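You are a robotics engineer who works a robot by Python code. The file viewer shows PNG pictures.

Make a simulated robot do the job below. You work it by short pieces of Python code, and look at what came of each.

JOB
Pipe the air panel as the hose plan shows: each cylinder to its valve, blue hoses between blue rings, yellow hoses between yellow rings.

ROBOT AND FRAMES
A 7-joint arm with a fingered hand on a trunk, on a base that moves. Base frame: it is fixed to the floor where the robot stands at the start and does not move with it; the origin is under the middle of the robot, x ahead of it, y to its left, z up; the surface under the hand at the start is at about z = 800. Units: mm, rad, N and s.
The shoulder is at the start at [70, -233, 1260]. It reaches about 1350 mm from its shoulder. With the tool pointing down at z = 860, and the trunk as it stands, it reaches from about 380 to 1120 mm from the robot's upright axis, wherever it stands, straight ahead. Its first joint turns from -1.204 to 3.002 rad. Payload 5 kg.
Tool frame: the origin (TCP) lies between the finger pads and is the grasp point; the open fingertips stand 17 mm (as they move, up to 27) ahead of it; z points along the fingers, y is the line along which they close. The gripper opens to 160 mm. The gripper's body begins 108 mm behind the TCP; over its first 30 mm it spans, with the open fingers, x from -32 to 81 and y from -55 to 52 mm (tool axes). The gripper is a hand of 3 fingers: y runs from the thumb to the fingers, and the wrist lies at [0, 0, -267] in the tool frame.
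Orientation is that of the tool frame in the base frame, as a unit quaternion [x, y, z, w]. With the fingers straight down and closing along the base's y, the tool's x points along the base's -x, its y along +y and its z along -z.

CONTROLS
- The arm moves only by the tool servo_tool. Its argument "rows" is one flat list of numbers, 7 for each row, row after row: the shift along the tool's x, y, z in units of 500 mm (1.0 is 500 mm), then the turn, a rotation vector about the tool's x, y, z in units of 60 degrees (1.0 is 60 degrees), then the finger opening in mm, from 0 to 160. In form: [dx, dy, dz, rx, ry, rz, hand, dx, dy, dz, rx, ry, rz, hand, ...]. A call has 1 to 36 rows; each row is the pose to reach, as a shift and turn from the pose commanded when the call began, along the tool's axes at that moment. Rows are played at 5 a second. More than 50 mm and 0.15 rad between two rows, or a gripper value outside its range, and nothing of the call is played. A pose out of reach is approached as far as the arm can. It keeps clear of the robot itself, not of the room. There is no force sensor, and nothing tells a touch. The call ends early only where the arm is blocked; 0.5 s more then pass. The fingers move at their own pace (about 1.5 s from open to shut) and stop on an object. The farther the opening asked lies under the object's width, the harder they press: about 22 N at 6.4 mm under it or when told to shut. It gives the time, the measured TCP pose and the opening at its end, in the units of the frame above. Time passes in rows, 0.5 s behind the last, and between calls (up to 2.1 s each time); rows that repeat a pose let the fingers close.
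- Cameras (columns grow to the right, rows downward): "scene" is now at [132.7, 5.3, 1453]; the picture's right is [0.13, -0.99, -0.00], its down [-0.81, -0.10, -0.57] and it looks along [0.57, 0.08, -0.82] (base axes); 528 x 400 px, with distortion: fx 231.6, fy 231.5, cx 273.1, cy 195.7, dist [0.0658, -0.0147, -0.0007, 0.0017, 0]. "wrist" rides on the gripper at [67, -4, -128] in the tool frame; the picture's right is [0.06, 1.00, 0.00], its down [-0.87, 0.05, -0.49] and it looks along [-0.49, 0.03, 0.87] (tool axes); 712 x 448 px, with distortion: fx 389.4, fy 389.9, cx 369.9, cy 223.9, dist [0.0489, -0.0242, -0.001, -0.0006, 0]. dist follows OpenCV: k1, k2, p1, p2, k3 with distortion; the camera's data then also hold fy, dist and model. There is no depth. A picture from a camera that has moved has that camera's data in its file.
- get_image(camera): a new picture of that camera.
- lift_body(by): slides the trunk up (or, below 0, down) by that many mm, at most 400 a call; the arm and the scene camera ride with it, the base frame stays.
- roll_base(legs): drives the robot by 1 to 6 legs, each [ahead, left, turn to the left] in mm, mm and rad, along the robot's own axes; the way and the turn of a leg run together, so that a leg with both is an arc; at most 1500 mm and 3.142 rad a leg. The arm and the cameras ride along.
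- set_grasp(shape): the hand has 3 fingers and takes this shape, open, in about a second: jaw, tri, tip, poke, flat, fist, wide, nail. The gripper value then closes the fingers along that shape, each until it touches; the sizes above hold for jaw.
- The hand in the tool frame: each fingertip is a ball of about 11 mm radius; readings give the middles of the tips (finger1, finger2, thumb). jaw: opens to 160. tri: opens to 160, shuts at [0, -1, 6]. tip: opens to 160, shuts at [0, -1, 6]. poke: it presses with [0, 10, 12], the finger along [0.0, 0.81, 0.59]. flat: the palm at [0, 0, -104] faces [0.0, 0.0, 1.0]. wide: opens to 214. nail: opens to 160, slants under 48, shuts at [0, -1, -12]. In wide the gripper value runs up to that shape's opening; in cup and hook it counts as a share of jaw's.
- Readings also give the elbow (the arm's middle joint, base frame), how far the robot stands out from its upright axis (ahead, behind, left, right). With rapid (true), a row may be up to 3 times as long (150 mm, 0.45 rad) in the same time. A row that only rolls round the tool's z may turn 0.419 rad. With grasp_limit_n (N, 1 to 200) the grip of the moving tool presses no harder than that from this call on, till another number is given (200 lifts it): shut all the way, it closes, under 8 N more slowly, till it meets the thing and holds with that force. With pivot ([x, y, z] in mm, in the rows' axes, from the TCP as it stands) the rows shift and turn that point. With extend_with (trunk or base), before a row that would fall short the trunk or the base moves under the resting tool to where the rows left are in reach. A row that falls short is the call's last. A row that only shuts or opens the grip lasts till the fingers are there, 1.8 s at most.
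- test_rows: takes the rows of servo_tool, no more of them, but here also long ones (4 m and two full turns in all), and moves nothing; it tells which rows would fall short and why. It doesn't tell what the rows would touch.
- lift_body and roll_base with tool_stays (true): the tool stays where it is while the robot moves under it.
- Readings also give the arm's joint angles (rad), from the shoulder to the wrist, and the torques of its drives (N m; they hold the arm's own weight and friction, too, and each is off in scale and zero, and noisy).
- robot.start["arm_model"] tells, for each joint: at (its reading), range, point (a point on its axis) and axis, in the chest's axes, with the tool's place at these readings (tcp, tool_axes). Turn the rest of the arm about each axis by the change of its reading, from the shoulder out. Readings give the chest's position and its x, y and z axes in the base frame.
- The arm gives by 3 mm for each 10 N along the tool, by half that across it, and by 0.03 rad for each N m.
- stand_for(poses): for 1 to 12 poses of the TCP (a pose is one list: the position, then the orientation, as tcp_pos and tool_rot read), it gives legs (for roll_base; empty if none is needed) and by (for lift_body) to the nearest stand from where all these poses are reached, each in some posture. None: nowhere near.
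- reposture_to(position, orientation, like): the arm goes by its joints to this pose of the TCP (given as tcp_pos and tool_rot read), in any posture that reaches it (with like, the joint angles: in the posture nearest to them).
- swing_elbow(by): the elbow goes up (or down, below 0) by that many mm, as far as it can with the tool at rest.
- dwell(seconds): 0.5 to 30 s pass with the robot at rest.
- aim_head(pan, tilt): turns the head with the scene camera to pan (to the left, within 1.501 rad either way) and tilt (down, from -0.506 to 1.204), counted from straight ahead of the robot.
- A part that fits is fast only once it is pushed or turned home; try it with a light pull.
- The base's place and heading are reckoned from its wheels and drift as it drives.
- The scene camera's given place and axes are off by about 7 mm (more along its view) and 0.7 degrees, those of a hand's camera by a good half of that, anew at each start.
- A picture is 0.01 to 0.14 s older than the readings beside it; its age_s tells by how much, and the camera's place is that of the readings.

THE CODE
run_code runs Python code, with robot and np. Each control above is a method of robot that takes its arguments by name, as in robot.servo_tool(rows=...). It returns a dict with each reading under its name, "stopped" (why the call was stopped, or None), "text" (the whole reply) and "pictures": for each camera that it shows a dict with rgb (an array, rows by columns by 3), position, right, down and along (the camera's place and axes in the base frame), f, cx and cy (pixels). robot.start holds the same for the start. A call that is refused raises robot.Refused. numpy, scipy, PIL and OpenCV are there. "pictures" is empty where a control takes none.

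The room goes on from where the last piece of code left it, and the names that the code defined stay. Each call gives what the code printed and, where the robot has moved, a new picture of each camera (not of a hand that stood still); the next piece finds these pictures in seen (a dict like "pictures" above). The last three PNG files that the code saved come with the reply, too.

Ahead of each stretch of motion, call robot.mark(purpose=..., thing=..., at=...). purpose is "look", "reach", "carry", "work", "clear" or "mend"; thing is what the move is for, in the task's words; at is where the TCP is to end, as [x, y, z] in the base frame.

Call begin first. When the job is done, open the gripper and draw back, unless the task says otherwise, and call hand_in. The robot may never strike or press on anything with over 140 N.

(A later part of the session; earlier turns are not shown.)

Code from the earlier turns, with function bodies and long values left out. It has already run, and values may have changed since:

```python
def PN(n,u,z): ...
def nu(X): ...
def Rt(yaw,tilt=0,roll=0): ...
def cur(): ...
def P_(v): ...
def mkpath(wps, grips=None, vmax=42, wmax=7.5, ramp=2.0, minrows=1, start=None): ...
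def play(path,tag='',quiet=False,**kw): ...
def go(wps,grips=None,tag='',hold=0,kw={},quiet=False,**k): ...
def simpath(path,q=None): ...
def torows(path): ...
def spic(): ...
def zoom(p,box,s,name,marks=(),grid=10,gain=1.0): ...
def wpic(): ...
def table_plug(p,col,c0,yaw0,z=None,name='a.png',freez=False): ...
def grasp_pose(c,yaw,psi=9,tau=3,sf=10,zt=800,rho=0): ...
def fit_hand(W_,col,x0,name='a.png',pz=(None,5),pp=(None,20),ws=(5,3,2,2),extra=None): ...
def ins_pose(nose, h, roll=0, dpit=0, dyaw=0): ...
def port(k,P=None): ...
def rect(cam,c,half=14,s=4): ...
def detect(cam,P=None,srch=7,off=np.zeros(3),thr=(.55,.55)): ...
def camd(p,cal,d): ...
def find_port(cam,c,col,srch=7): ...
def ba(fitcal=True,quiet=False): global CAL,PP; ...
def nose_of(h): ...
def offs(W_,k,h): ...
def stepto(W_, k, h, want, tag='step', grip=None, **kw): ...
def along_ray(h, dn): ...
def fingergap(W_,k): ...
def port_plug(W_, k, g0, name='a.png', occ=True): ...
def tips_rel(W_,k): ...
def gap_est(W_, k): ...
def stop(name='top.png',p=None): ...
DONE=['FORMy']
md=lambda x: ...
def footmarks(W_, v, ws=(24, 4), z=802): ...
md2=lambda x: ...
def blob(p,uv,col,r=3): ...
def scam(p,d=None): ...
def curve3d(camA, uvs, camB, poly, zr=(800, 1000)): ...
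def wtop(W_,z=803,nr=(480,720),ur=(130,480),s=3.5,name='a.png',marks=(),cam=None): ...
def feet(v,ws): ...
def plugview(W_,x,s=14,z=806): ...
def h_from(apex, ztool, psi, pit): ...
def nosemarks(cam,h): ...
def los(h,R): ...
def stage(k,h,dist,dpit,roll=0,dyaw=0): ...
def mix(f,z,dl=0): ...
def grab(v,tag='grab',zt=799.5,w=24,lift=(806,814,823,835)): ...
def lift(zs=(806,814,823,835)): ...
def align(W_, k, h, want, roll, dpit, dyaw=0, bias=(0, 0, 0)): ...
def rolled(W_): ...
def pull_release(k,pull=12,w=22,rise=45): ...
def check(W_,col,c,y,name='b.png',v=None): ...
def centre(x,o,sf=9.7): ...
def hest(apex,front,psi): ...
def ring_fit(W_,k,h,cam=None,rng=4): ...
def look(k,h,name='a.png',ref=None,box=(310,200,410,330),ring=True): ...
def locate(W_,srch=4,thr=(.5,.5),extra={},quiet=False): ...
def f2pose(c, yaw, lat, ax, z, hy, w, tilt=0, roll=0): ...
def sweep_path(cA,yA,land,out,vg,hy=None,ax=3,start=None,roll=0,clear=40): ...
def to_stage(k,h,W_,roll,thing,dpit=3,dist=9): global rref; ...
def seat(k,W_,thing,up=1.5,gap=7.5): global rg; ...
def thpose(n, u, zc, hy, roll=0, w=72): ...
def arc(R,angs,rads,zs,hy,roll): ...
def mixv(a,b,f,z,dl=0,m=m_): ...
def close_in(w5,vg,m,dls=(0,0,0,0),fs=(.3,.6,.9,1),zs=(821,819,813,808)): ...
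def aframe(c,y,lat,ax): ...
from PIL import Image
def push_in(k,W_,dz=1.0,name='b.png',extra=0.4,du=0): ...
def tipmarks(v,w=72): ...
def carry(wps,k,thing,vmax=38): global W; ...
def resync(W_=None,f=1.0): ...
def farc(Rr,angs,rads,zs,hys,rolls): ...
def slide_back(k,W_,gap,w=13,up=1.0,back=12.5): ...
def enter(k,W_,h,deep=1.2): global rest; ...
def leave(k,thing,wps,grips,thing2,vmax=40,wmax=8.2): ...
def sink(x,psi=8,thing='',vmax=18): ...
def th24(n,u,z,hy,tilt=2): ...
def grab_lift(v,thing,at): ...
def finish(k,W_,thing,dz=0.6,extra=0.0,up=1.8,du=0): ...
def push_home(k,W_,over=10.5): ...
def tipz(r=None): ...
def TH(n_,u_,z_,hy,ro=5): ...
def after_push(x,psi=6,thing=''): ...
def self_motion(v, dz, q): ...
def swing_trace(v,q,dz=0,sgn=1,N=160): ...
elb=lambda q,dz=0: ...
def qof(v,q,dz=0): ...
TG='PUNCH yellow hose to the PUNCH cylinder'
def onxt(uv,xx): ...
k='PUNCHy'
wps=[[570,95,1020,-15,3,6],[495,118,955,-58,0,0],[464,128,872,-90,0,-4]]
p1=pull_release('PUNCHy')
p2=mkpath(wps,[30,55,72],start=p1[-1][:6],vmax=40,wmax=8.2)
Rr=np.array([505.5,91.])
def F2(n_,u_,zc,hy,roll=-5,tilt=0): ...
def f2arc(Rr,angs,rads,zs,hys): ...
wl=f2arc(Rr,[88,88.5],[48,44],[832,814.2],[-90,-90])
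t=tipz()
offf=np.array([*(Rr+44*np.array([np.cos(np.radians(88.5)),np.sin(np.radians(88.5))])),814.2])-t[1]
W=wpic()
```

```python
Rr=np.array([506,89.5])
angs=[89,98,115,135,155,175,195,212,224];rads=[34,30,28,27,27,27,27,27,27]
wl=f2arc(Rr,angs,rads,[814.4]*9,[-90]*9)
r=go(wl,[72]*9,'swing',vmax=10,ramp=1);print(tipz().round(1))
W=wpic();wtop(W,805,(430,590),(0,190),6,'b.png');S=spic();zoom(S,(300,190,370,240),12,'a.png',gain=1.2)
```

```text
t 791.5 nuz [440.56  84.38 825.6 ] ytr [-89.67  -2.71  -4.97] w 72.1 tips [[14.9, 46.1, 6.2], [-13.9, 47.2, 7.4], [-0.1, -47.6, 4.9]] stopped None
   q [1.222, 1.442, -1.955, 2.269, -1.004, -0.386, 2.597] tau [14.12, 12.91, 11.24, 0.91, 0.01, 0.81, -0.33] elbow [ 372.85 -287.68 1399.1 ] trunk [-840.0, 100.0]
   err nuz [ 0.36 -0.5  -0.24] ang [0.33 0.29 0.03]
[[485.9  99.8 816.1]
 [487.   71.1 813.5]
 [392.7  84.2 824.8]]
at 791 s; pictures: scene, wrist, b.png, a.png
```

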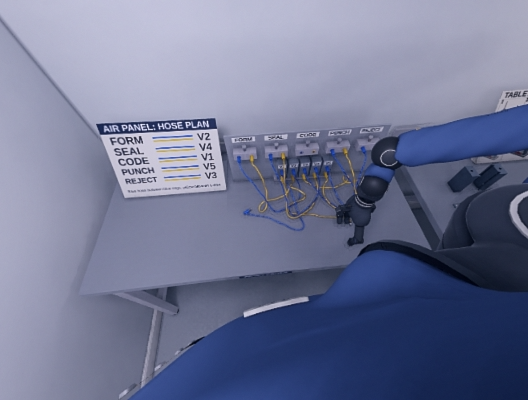

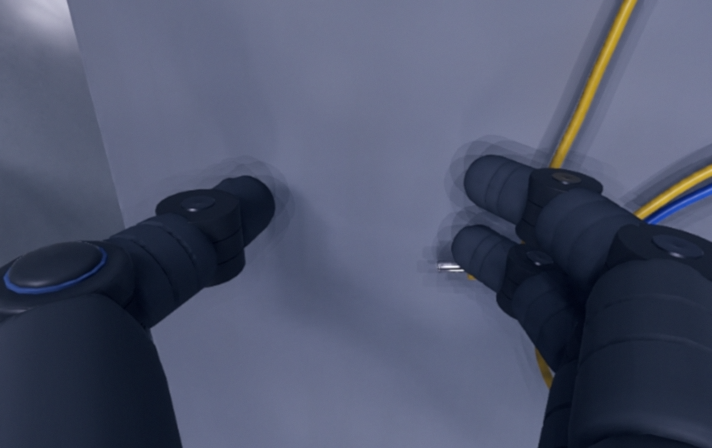

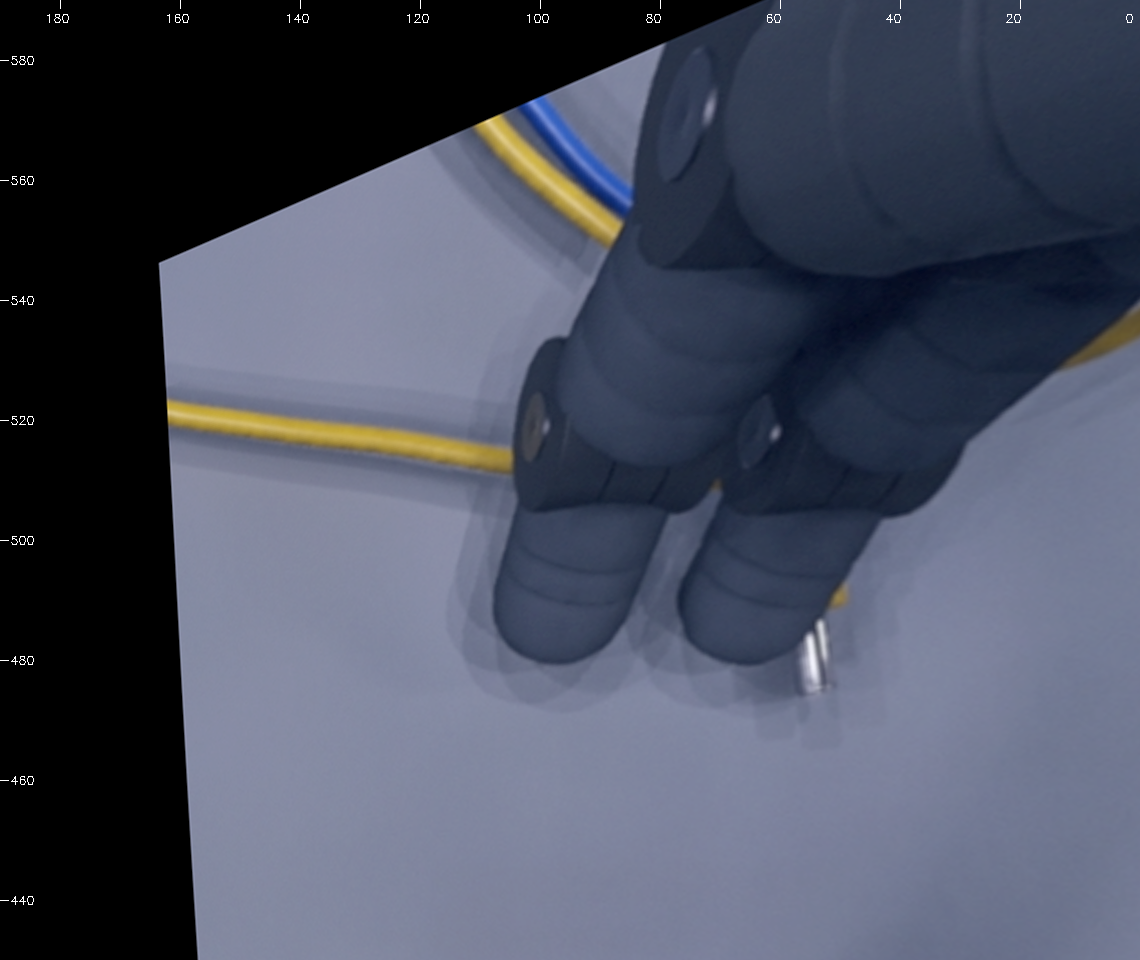

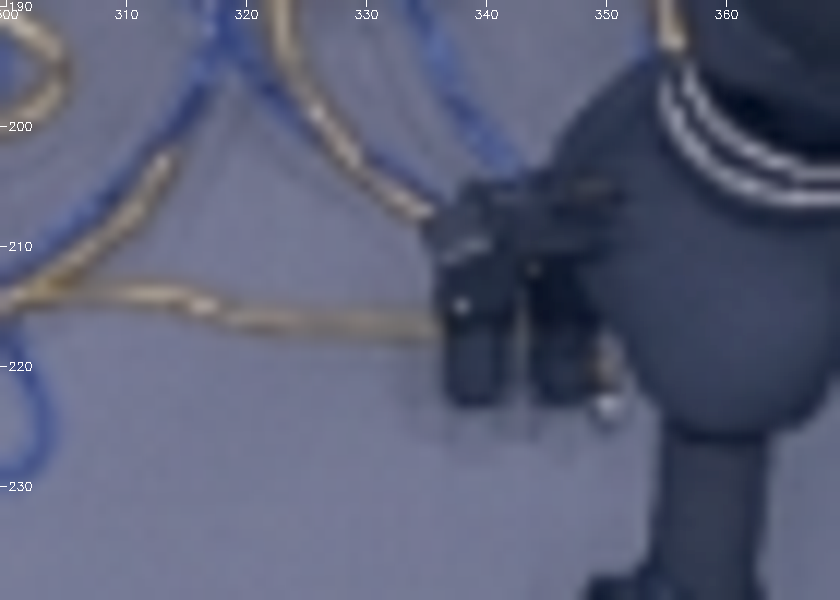

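```python
wl=[F2(484,80,828,-90,-5,0),F2(510,108,838,-90,-5,2),F2(535,125,830,-90,-5,2),F2(535,127,813.8,-90,-5,2)]
robot.mark(purpose='work',thing='draw the CODE yellow hose to the front',at=list(P_(F2(485,128,813.8,-90,-5,2))))
p=mkpath(wl,[72]*4,vmax=20);r=play(p,'land');print(tipz().round(1))
W=wpic();wtop(W,805,(430,590),(0,190),6,'b.png');Image.fromarray(W['rgb']).save('c.png')
```

```text
t 793.4 nuz [488.38 143.18 823.  ] ytr [-89.94   1.85  -5.11] w 72.1 tips [[14.9, 46.1, 6.2], [-13.9, 47.2, 7.4], [-0.1, -47.6, 4.9]] stopped None
   q [1.276, 1.237, -1.941, 2.208, -1.148, -0.382, 2.805] tau [21.38, 11.28, 12.02, 0.21, 0.27, 0.36, -0.38] elbow [ 466.47 -219.61 1376.1 ] trunk [-840.0, 100.0]
   err nuz [-0.13  1.45 -0.98] ang [ 0.06 -0.15 -0.11]
[[533.7 157.9 812.2]
 [534.8 129.1 811.9]
 [440.5 142.9 822.4]]
at 793 s; pictures: scene, wrist, b.png, c.png
```

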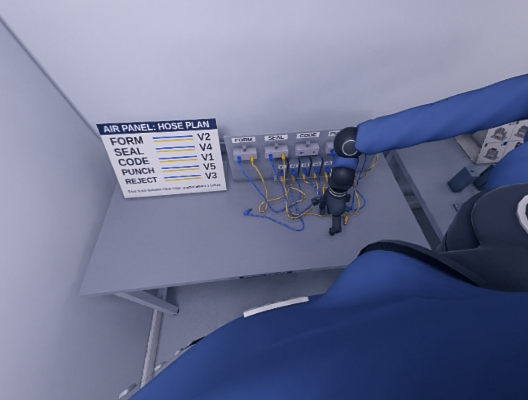

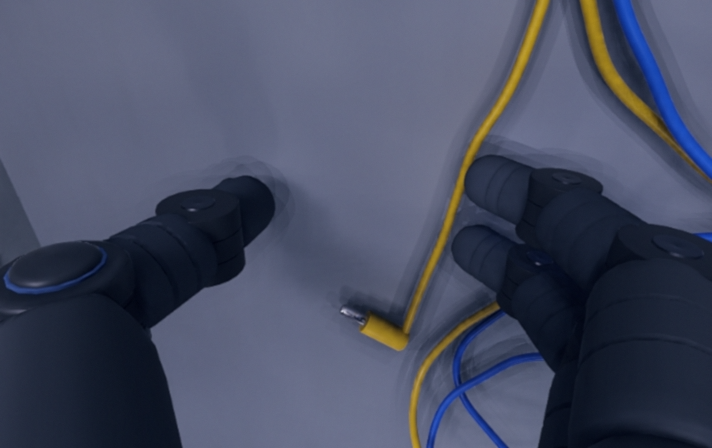

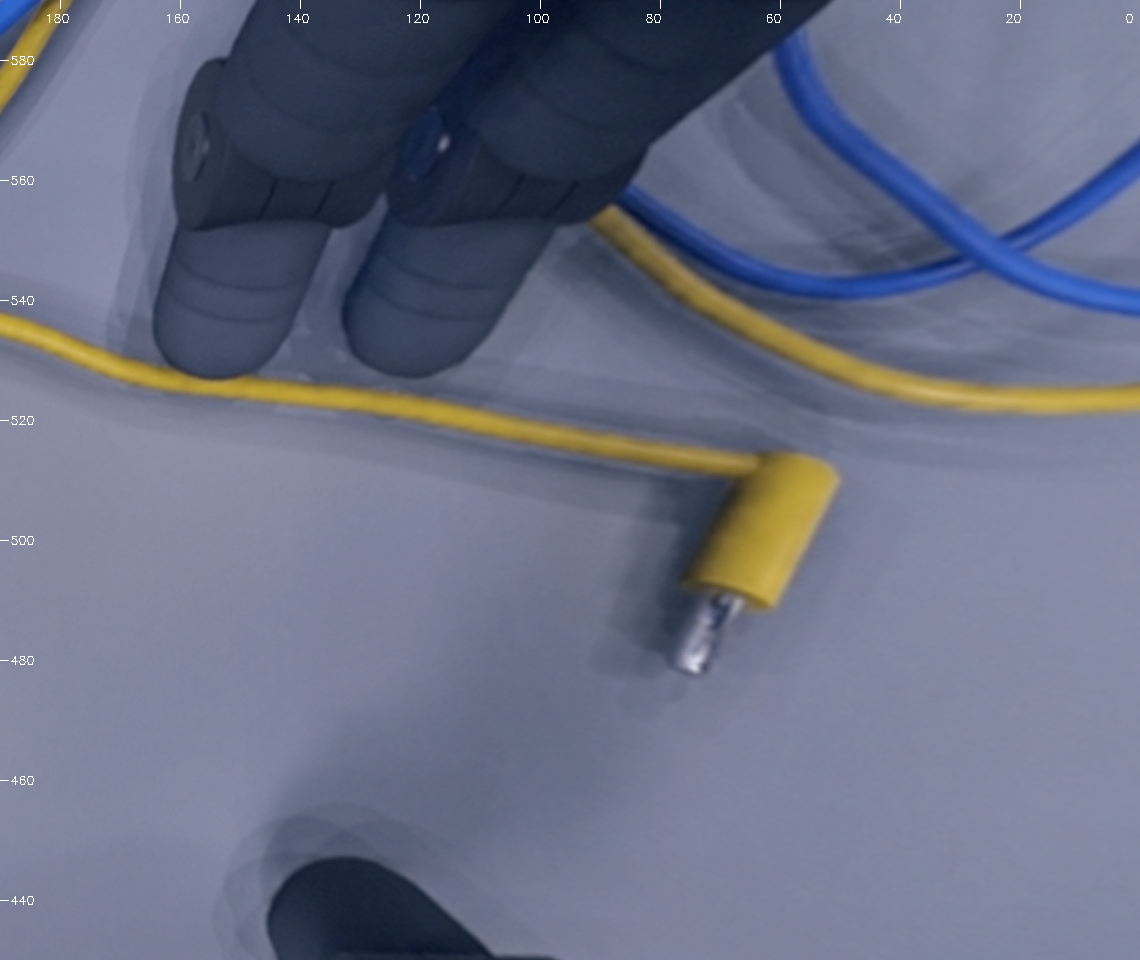

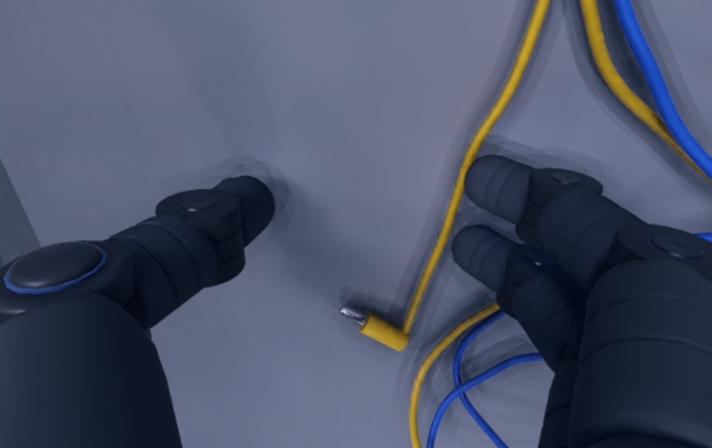

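```python
wl=[F2(529,132,814.6,-90,-5,2),F2(505,157,814.6,-89,-5,2),F2(482,182,814.6,-88,-5,2)]
r=go(wl,[72]*3,'draw',vmax=11,ramp=1.5);print(tipz().round(1))
W=wpic();wtop(W,805,(400,580),(40,240),5.5,'b.png')
```

```text
t 795.4 nuz [434.85 194.42 825.  ] ytr [-88.31   1.82  -4.89] w 72.1 tips [[15.4, 47.2, 6.1], [-13.9, 47.2, 7.4], [-0.1, -47.6, 4.9]] stopped None
   q [1.255, 1.133, -1.967, 2.307, -1.175, -0.471, 2.972] tau [23.53, 10.11, 11.52, 3.36, 0.16, 0.78, -0.09] elbow [ 502.42 -181.46 1353.1 ] trunk [-840.0, 100.0]
   err nuz [-0.18 -0.67  0.22] ang [-0.31 -0.18  0.11]
[[480.8 211.  814.4]
 [481.7 181.7 814. ]
 [387.  192.8 824.2]]
at 796 s; pictures: scene, wrist, b.png
```

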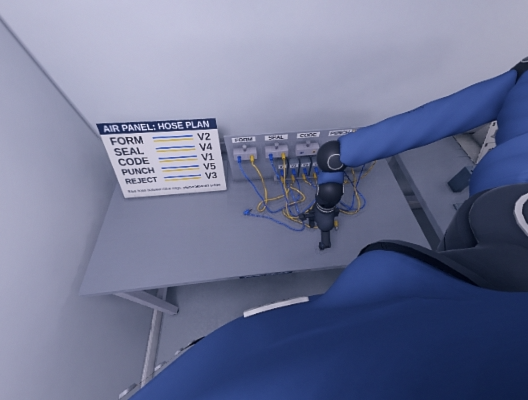

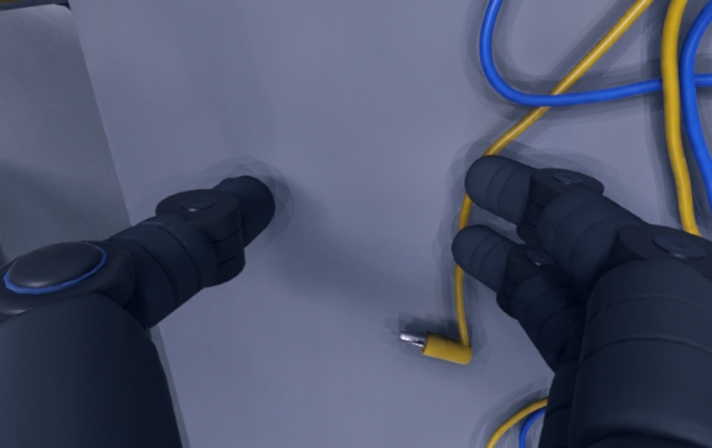

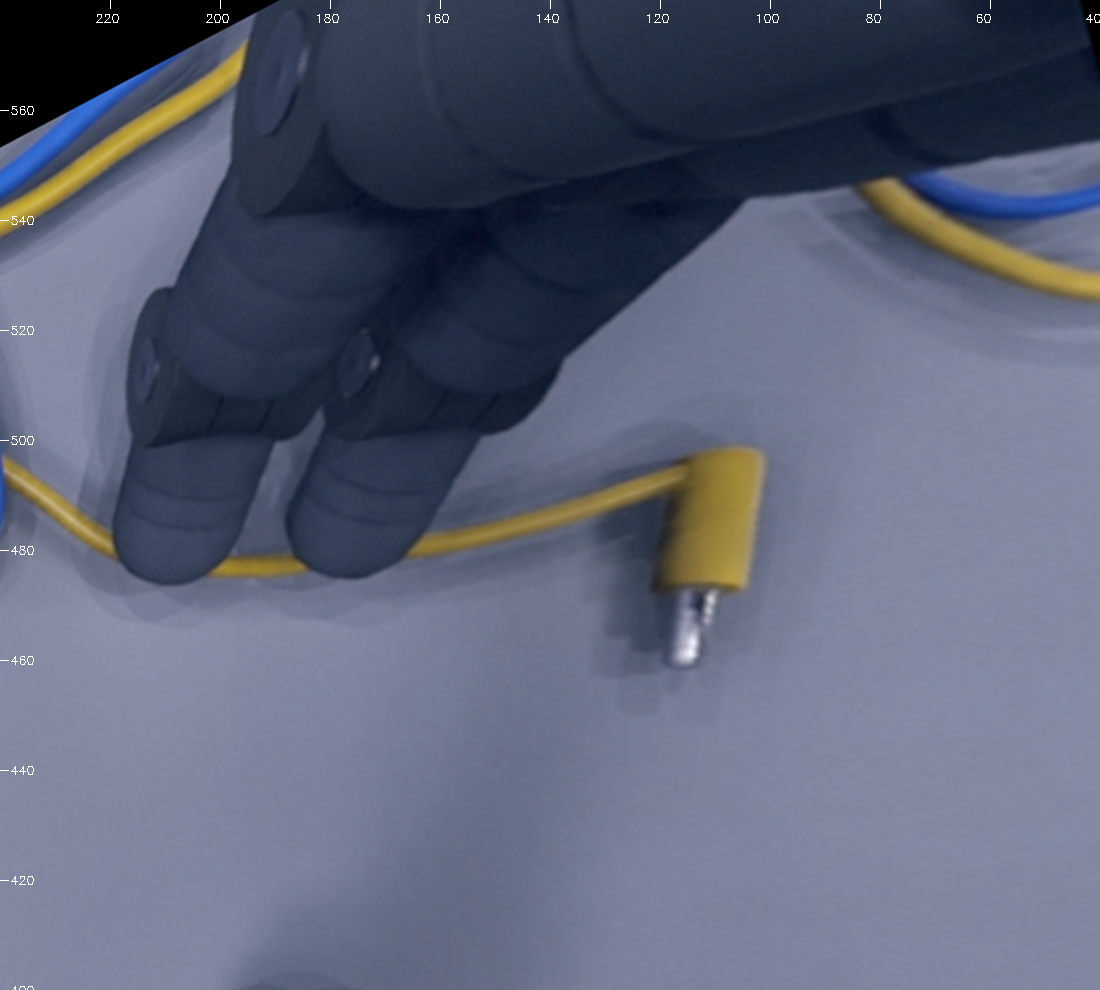

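```python
wl=[F2(486,180,826,-87,-4,1),np.array([465,172,846,-78,0,2]),thpose(466,136,834,-66,9)]
robot.mark(purpose='work',thing='turn the loose plug of the CODE yellow hose into line',at=list(P_(wl[-1])))
r=go(wl,[72]*3,'over',vmax=22,wmax=6);print(tipz().round(1))
W=wpic();wtop(W,805,(400,580),(40,240),5.5,'b.png')
x=table_plug(W,'y',(486,109),170,name=None,freez=True)
```

```text
t 797.2 nuz [507.89 155.58 845.1 ] ytr [-65.92   0.05   8.77] w 72.1 tips [[15.4, 47.2, 6.1], [-13.9, 47.2, 7.4], [-0.1, -47.6, 4.9]] stopped None
   q [1.257, 1.339, -1.941, 2.311, -0.953, -0.602, 2.276] tau [18.11, 12.4, 12.43, 0.97, 0.67, 0.29, -0.26] elbow [ 422.59 -256.28 1387.9 ] trunk [-840.0, 100.0]
   err nuz [-0.85  0.55 -0.36] ang [ 0.08  0.05 -0.23]
[[545.  189.1 846.3]
 [557.2 162.4 845. ]
 [465.7 136.6 833. ]]
plug [645.85  75.85 178.84 806.    -0.01] rms 0.17 n 13
at 797 s; pictures: scene, wrist, b.png
```

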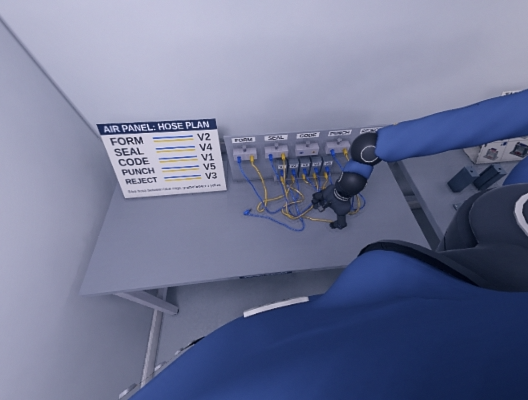

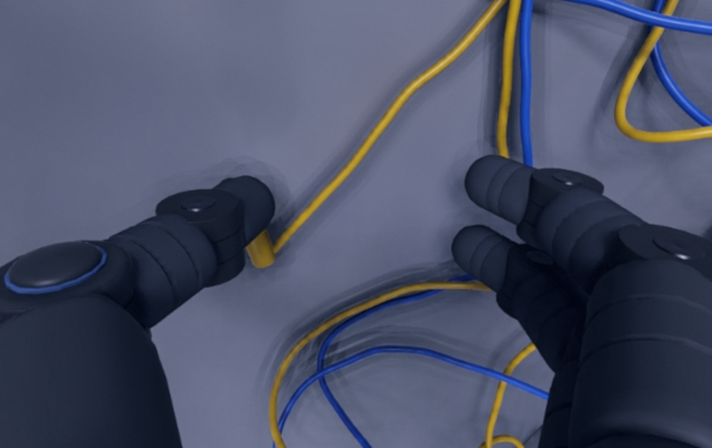

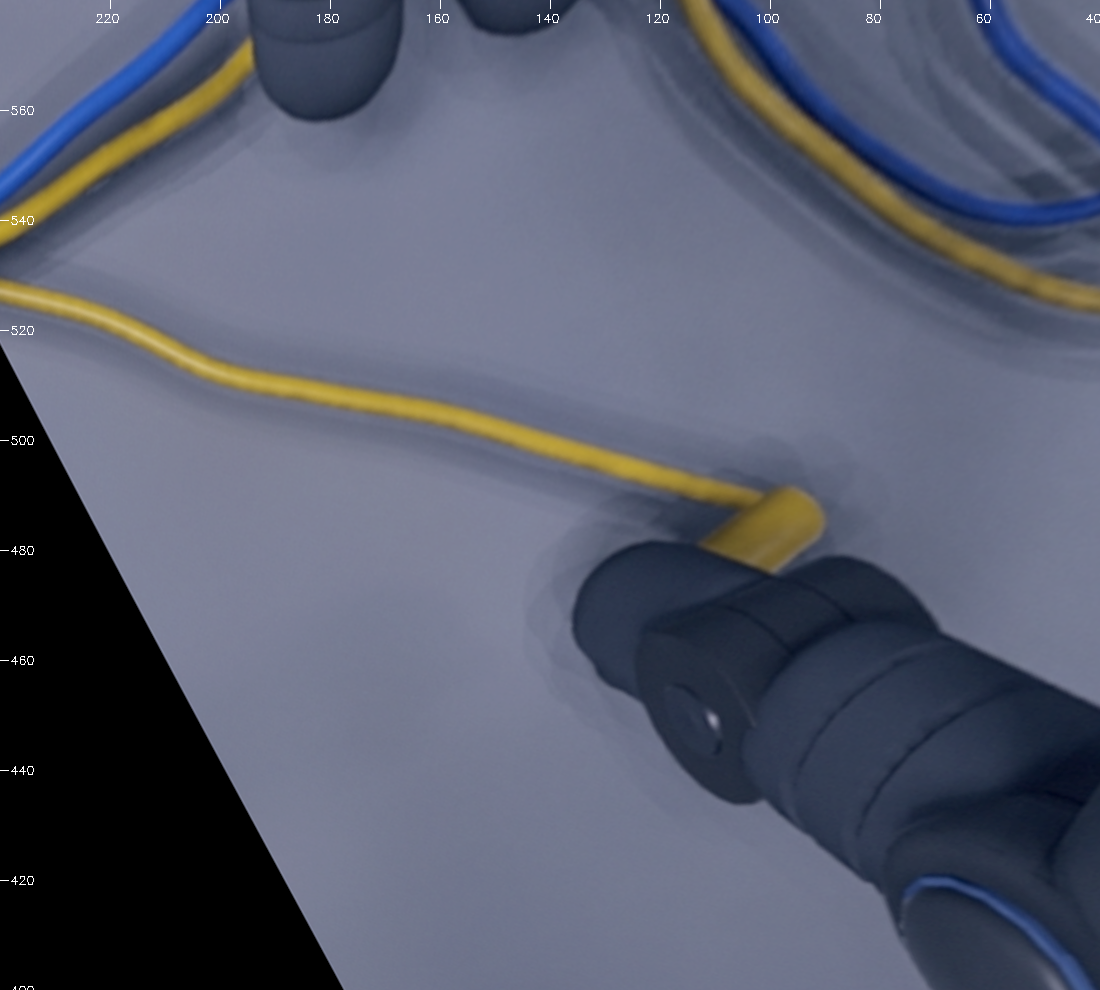

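```python
Rr=np.array([487.5,95.]);hy=-66
wl=arc(Rr,[102,101],[38,36],[822,814.6],hy,9)
p=mkpath(wl,[72]*2,vmax=12)
wl2=arc(Rr,[112,128,145,160,172],[32,31,31,31,31],[814.6]*5,hy,9)
p=np.vstack([p,mkpath(wl2,[72]*5,vmax=6,ramp=1,start=p[-1][:6])])
r=play(p,'swing');print(tipz().round(1))
W=wpic();wtop(W,805,(420,560),(10,190),6,'b.png');zoom(W,(190,150,370,330),5,'a.png',gain=1.4)
```

```text
t 800.1 nuz [499.81 118.25 826.3 ] ytr [-66.     0.05   8.93] w 72.1 tips [[15.4, 47.2, 6.1], [-13.9, 47.2, 7.4], [-0.1, -47.6, 4.9]] stopped None
   q [1.197, 1.41, -1.944, 2.286, -0.855, -0.602, 2.143] tau [13.77, 15.13, 12.29, 2.98, 0.76, 0.24, -0.4] elbow [ 387.86 -279.7  1394.  ] trunk [-840.0, 100.0]
   err nuz [ 0.27 -0.09  0.24] ang [-0.    0.05 -0.07]
[[537.  151.7 827.6]
 [549.1 125.  826.3]
 [457.6  99.3 814.1]]
at 801 s; pictures: scene, wrist, b.png, a.png
```

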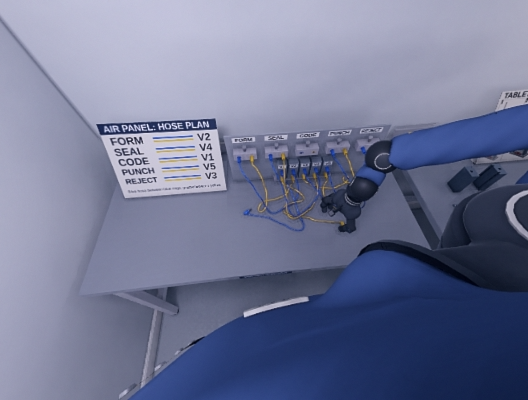

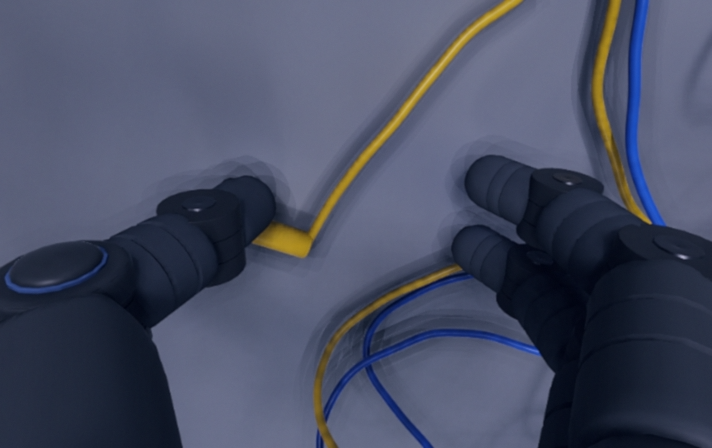

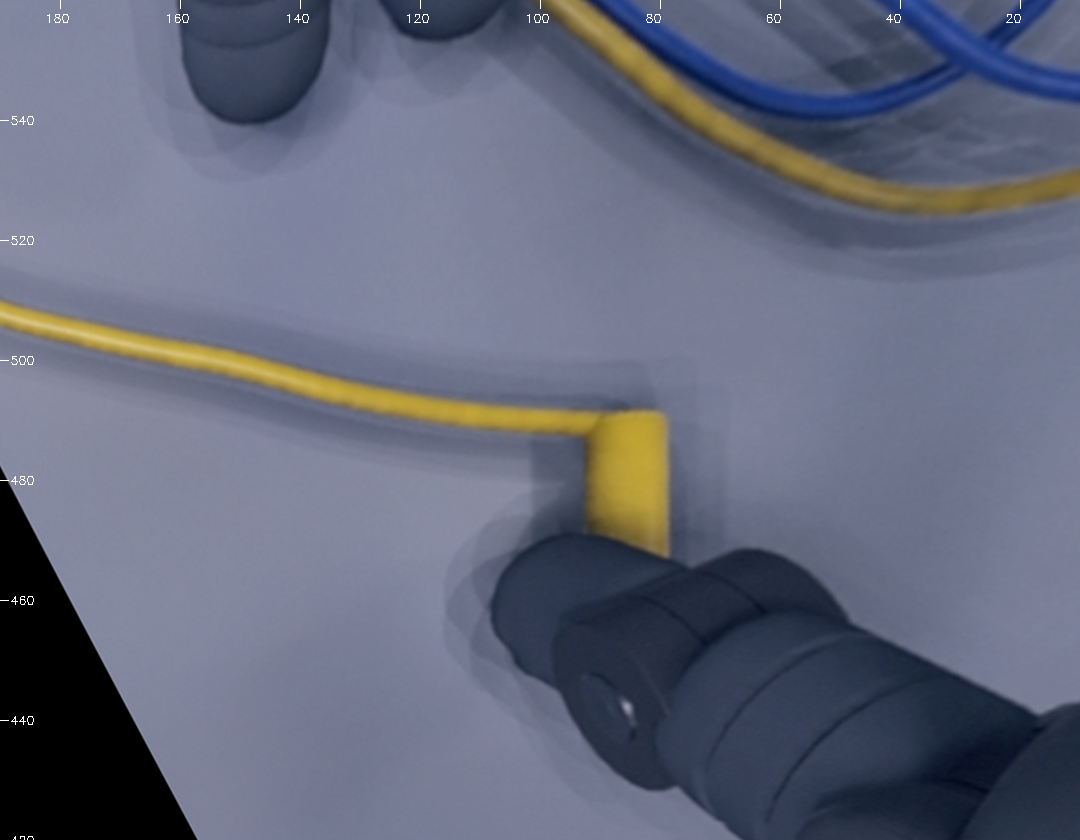

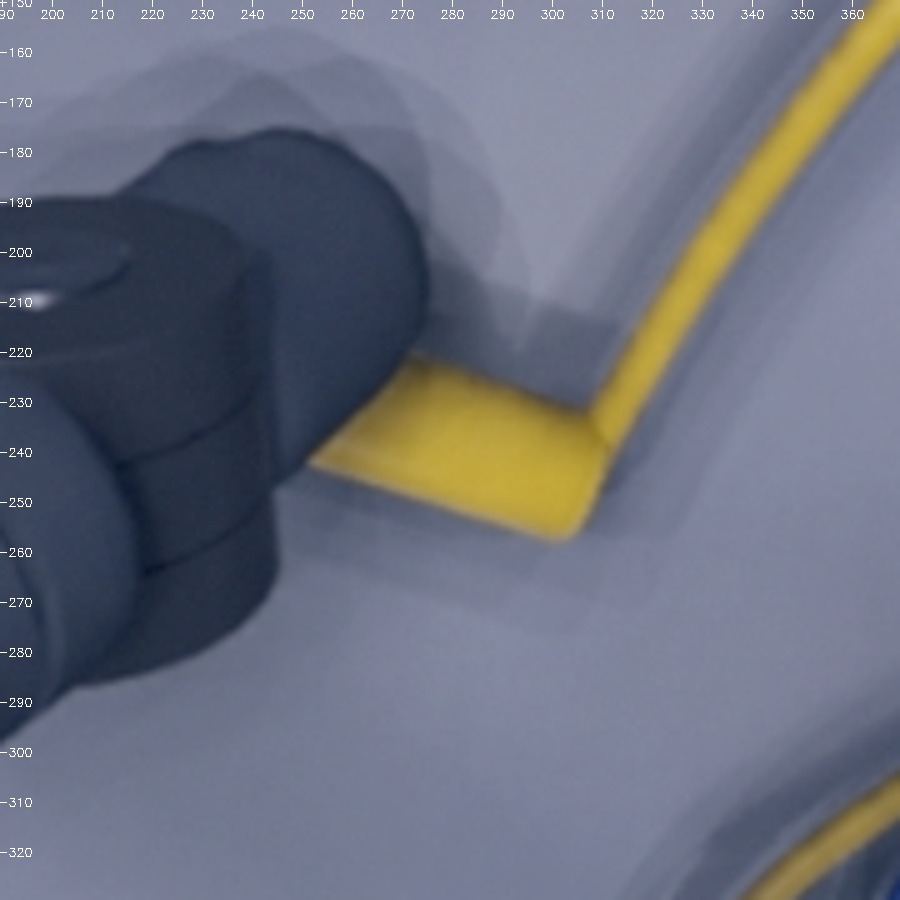

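```python
ims=[]
for i in range(3):
    W=wpic();ims.append(wtop(W,805,(440,540),(60,190),4,None));print(W.get('age_s'))
Image.fromarray(np.hstack(ims)).save('b.png')
S=spic();zoom(S,(270,160,370,240),11,'a.png',gain=1.2)
```

```text
0.015
0.015
0.015
at 801 s; pictures: b.png, a.png
```

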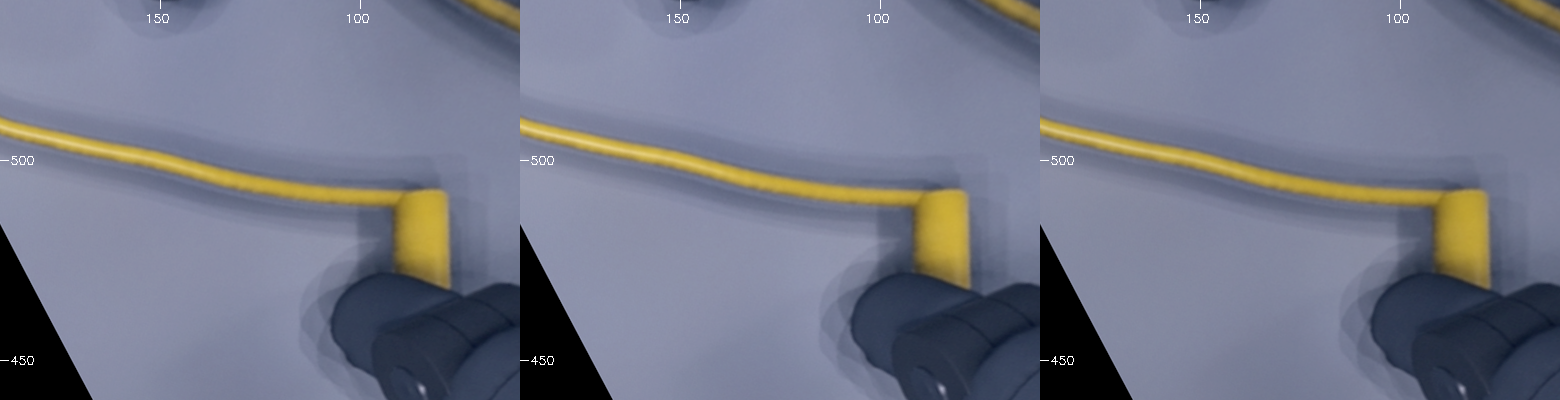

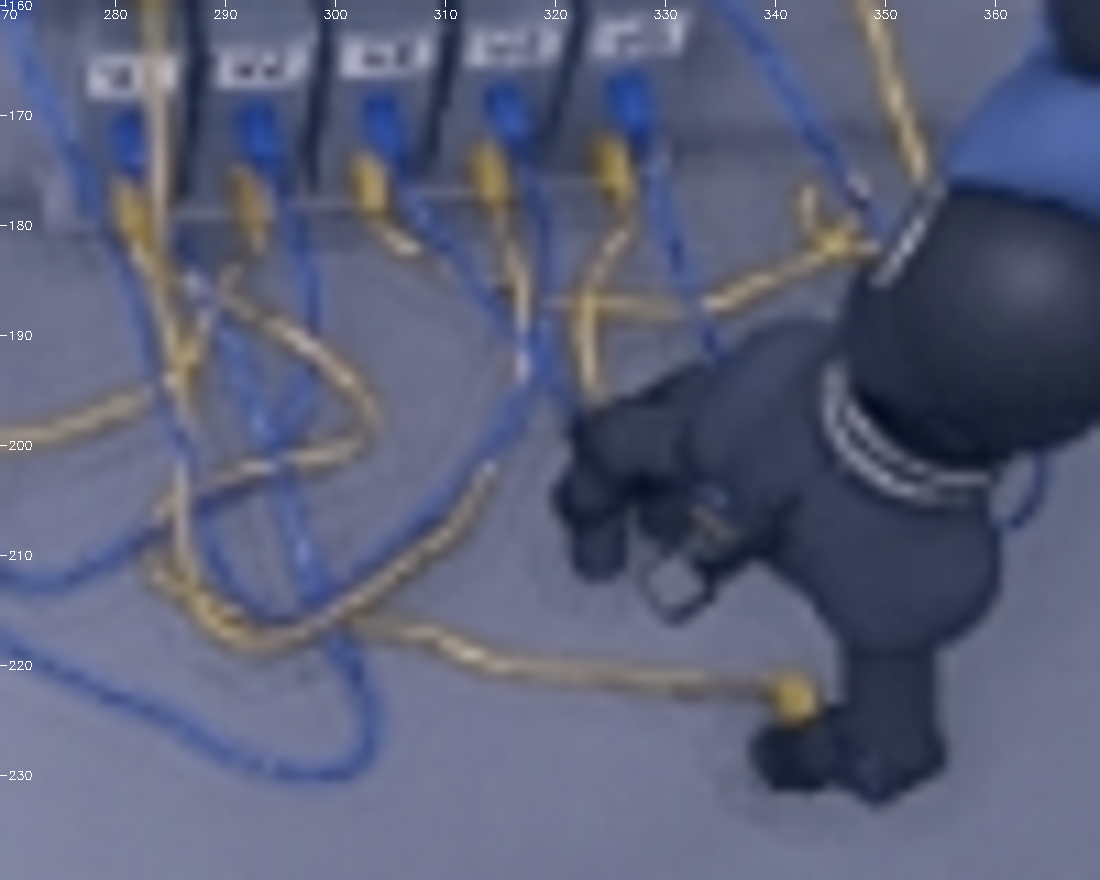

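```python
wl=[thpose(457.5,86,814.6,hy,9),thpose(458.5,71,814.6,hy,9)]
r=go(wl,[72]*2,'swing',vmax=6,ramp=1);print(tipz().round(1))
W=wpic();wtop(W,805,(420,560),(0,180),6,'b.png');S=spic();zoom(S,(300,195,370,245),14,'a.png',gain=1.2)
```

```text
t 802.1 nuz [500.48  89.89 825.7 ] ytr [-66.     0.05   8.93] w 72.1 tips [[15.4, 47.2, 6.1], [-13.9, 47.2, 7.4], [0.0, -47.2, 5.5]] stopped None
   q [1.183, 1.466, -1.936, 2.269, -0.824, -0.572, 2.066] tau [12.89, 15.54, 10.2, 0.85, 0.7, 0.21, -0.16] elbow [ 362.38 -295.03 1405.3 ] trunk [-840.0, 100.0]
   err nuz [-0.76 -0.14 -0.36] ang [-0.    0.05 -0.07]
[[537.7 123.3 827. ]
 [549.8  96.6 825.7]
 [458.7  71.3 812.9]]
at 802 s; pictures: scene, wrist, b.png, a.png
```

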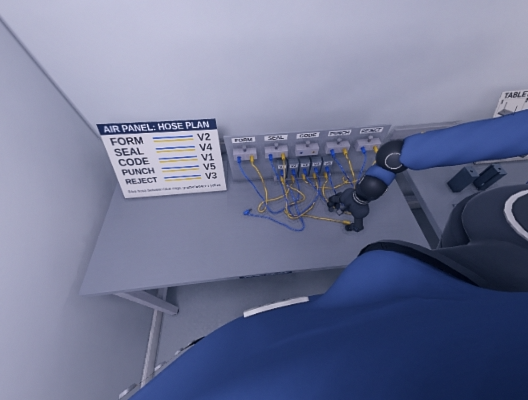

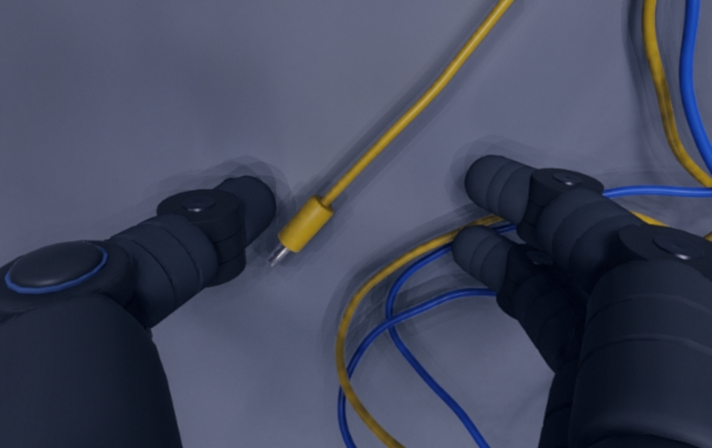

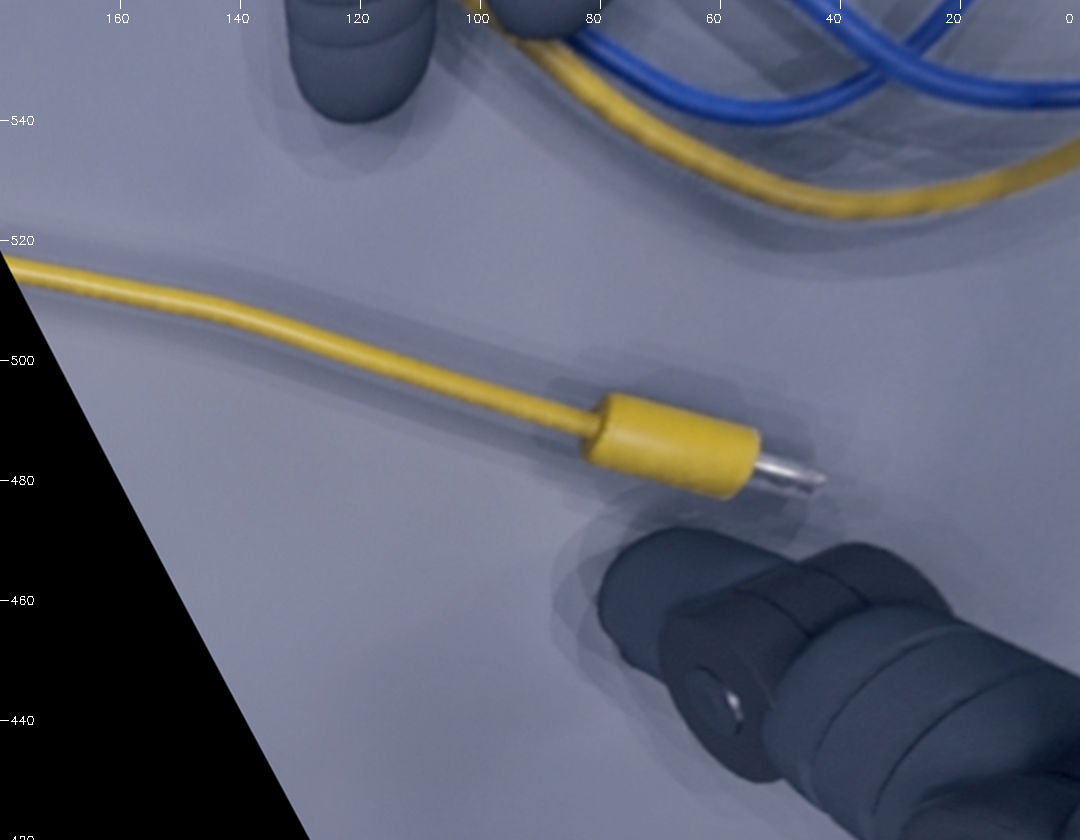

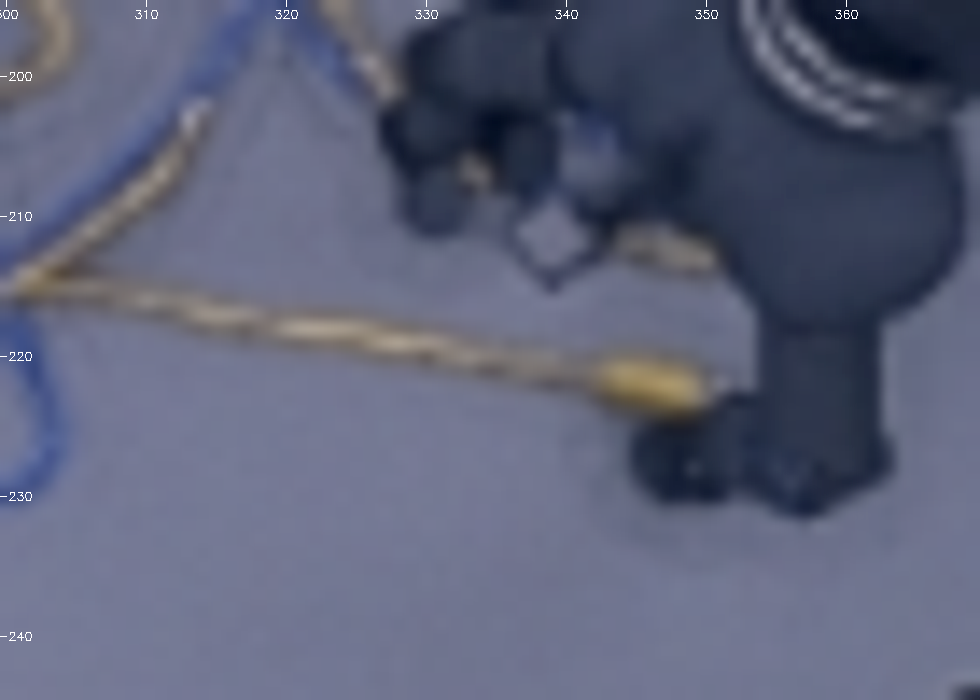

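```python
x=table_plug(W,'y',(486,67),-103.5,name=None)
vg=grasp_pose(x[:2],x[2],6,2,8.8);print(vg)
v0=cur();va=v0.copy();va[2]=838;va[:2]+=(vg[:2]-v0[:2])*.3;va[3:]+=(vg[3:]-v0[3:])*.3
vb=vg.copy();vb[2]=836;vc=vg.copy();vc[2]=818;vd=vg.copy();vd[2]=805
p=np.vstack([np.r_[va,66],np.r_[(va+vb)/2+[0,0,3,0,0,0]-(vb-va)*.12,54],np.r_[(va+vb)/2+[0,0,3,0,0,0]+(vb-va)*.22,42],np.r_[vb,31],np.r_[vb-[0,0,8,0,0,0],26],np.r_[vc,24],np.r_[vc-[0,0,8,0,0,0],24],np.r_[vd,24]])
p=np.vstack([np.r_[v0+(va-v0)*.45,72],p])
t=robot.test_rows(rows=torows(p))['text'];print(t[:200])
if t.startswith('every'):
    robot.mark(purpose='reach',thing='loose plug of the CODE yellow hose',at=list(P_(vg)))
    r=play(p,'sink',True)
    W=wpic();x2,o=check(W,'y',x[:2],x[2],name='b.png')
```

```text
plug [ 485.75   69.01 -104.88  805.48   -0.13] rms 0.55 n 37
[487.77  78.72 800.88 -98.88   1.99  -0.21]
every row is in reach
fingertips at the last pose, as now bent (base frame): [[535.0, -95.0, 798.0], [521.0, -122.0, 799.0], [445.0, -64.0, 800.0]]
Traceback (most recent call last):
  File "code307", line 10, in <module>
    r=play(p,'sink',True)
  File "code11", line 30, in play
    r=robot.servo_tool(rows=torows(ch),**kw);upd(r);LOG.append((tag,r))
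Refused: row 3 steps farther than a row can; nothing moved
at 802 s; pictures: scene, wrist
```

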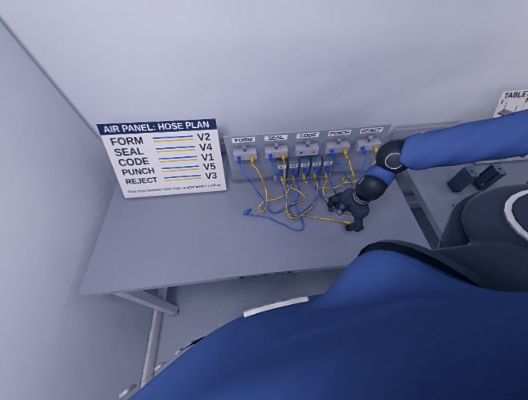

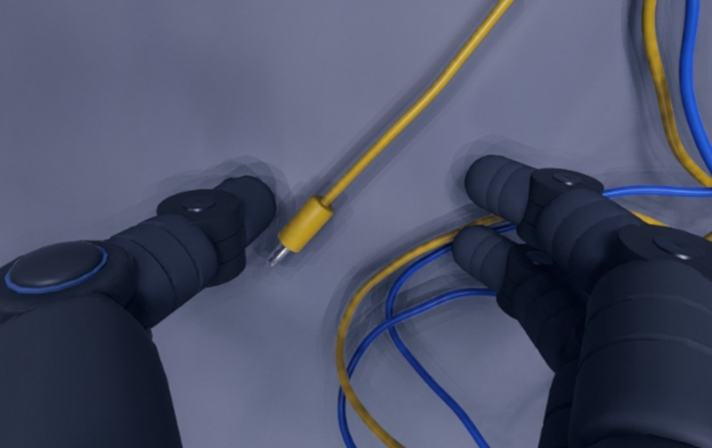

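```python
rows=[]
for f_,z_,w_ in [(.08,831,72),(.26,838,68),(.47,841,57),(.68,841,45),(.87,838,34),(1,831,27),(1,820,24),(1,811,24),(1,805,24)]:
    v=v0+(vg-v0)*f_;v[2]=z_;rows.append(np.r_[v,w_])
r=play(rows,'sink',True)
W=wpic();x2,o=check(W,'y',x[:2],x[2],name='b.png');print(r['joint angles'])
```

```text
plug [ 485.49   68.49 -104.17  805.71   -1.96] rms 0.83 n 37
s,lat,z of f1,f2,thumb [[40.5, 21.6, 15.8], [10.2, 24.1, 16.8], [21.0, -24.0, 19.4]] hand [489.1  78.5 804.4 -99.    2.   -0.4]
[1.237, 1.367, -1.974, 2.201, -1.025, -0.475, 2.787]
at 805 s; pictures: scene, wrist, b.png
```

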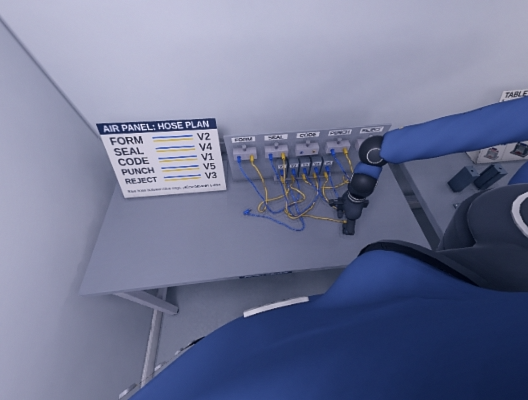

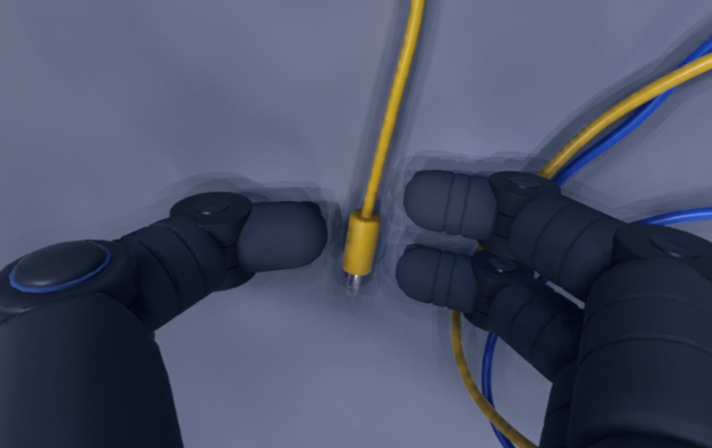

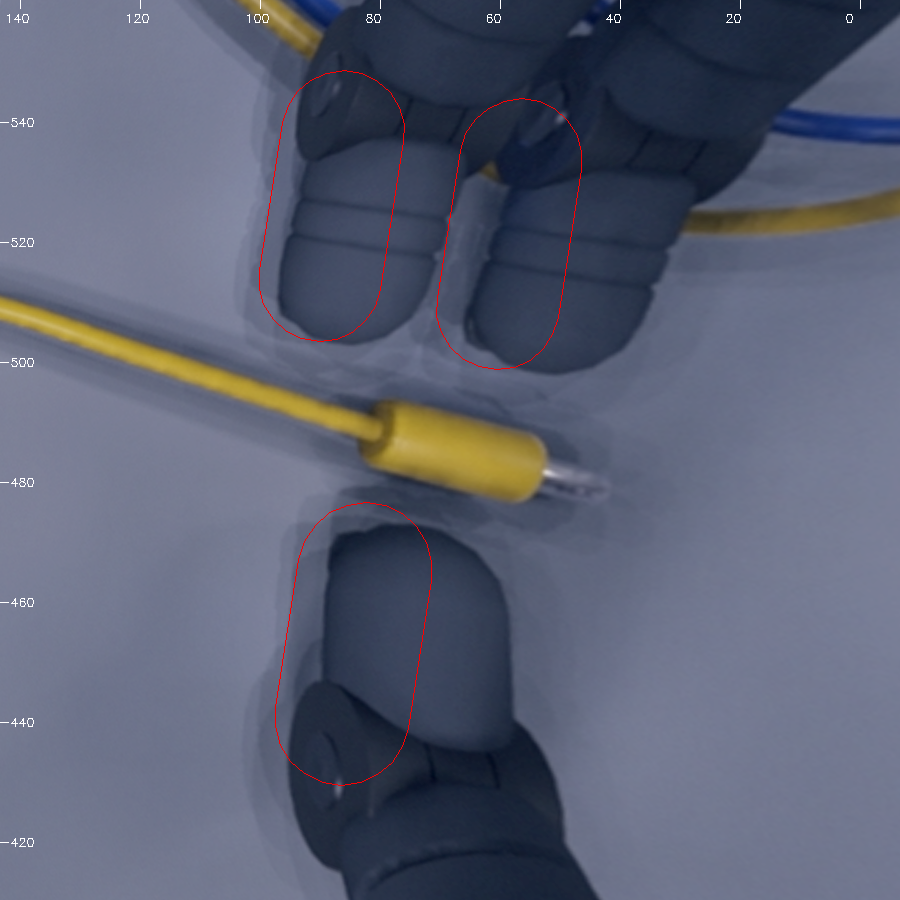

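```python
TG='CODE yellow hose to the CODE cylinder'
W=grab_lift(centre(x2,o,10.3),TG,PN(*port('CODEy')))
S=spic();wtop(S,804,(300,780),(-130,560),1.6,'top.png',cam=scam(S))
```

```text
dz -1.1
closed 0.7 [[14.7, 6.6, -11.6], [-15.5, 11.0, -11.3], [-0.1, -15.2, -13.3]] [487.27  79.47 800.6 ]
0.2 [[14.7, 6.6, -11.6], [-15.5, 11.0, -11.3], [-0.1, -15.2, -13.3]]
at 808 s; pictures: scene, wrist, a.png, top.png
```

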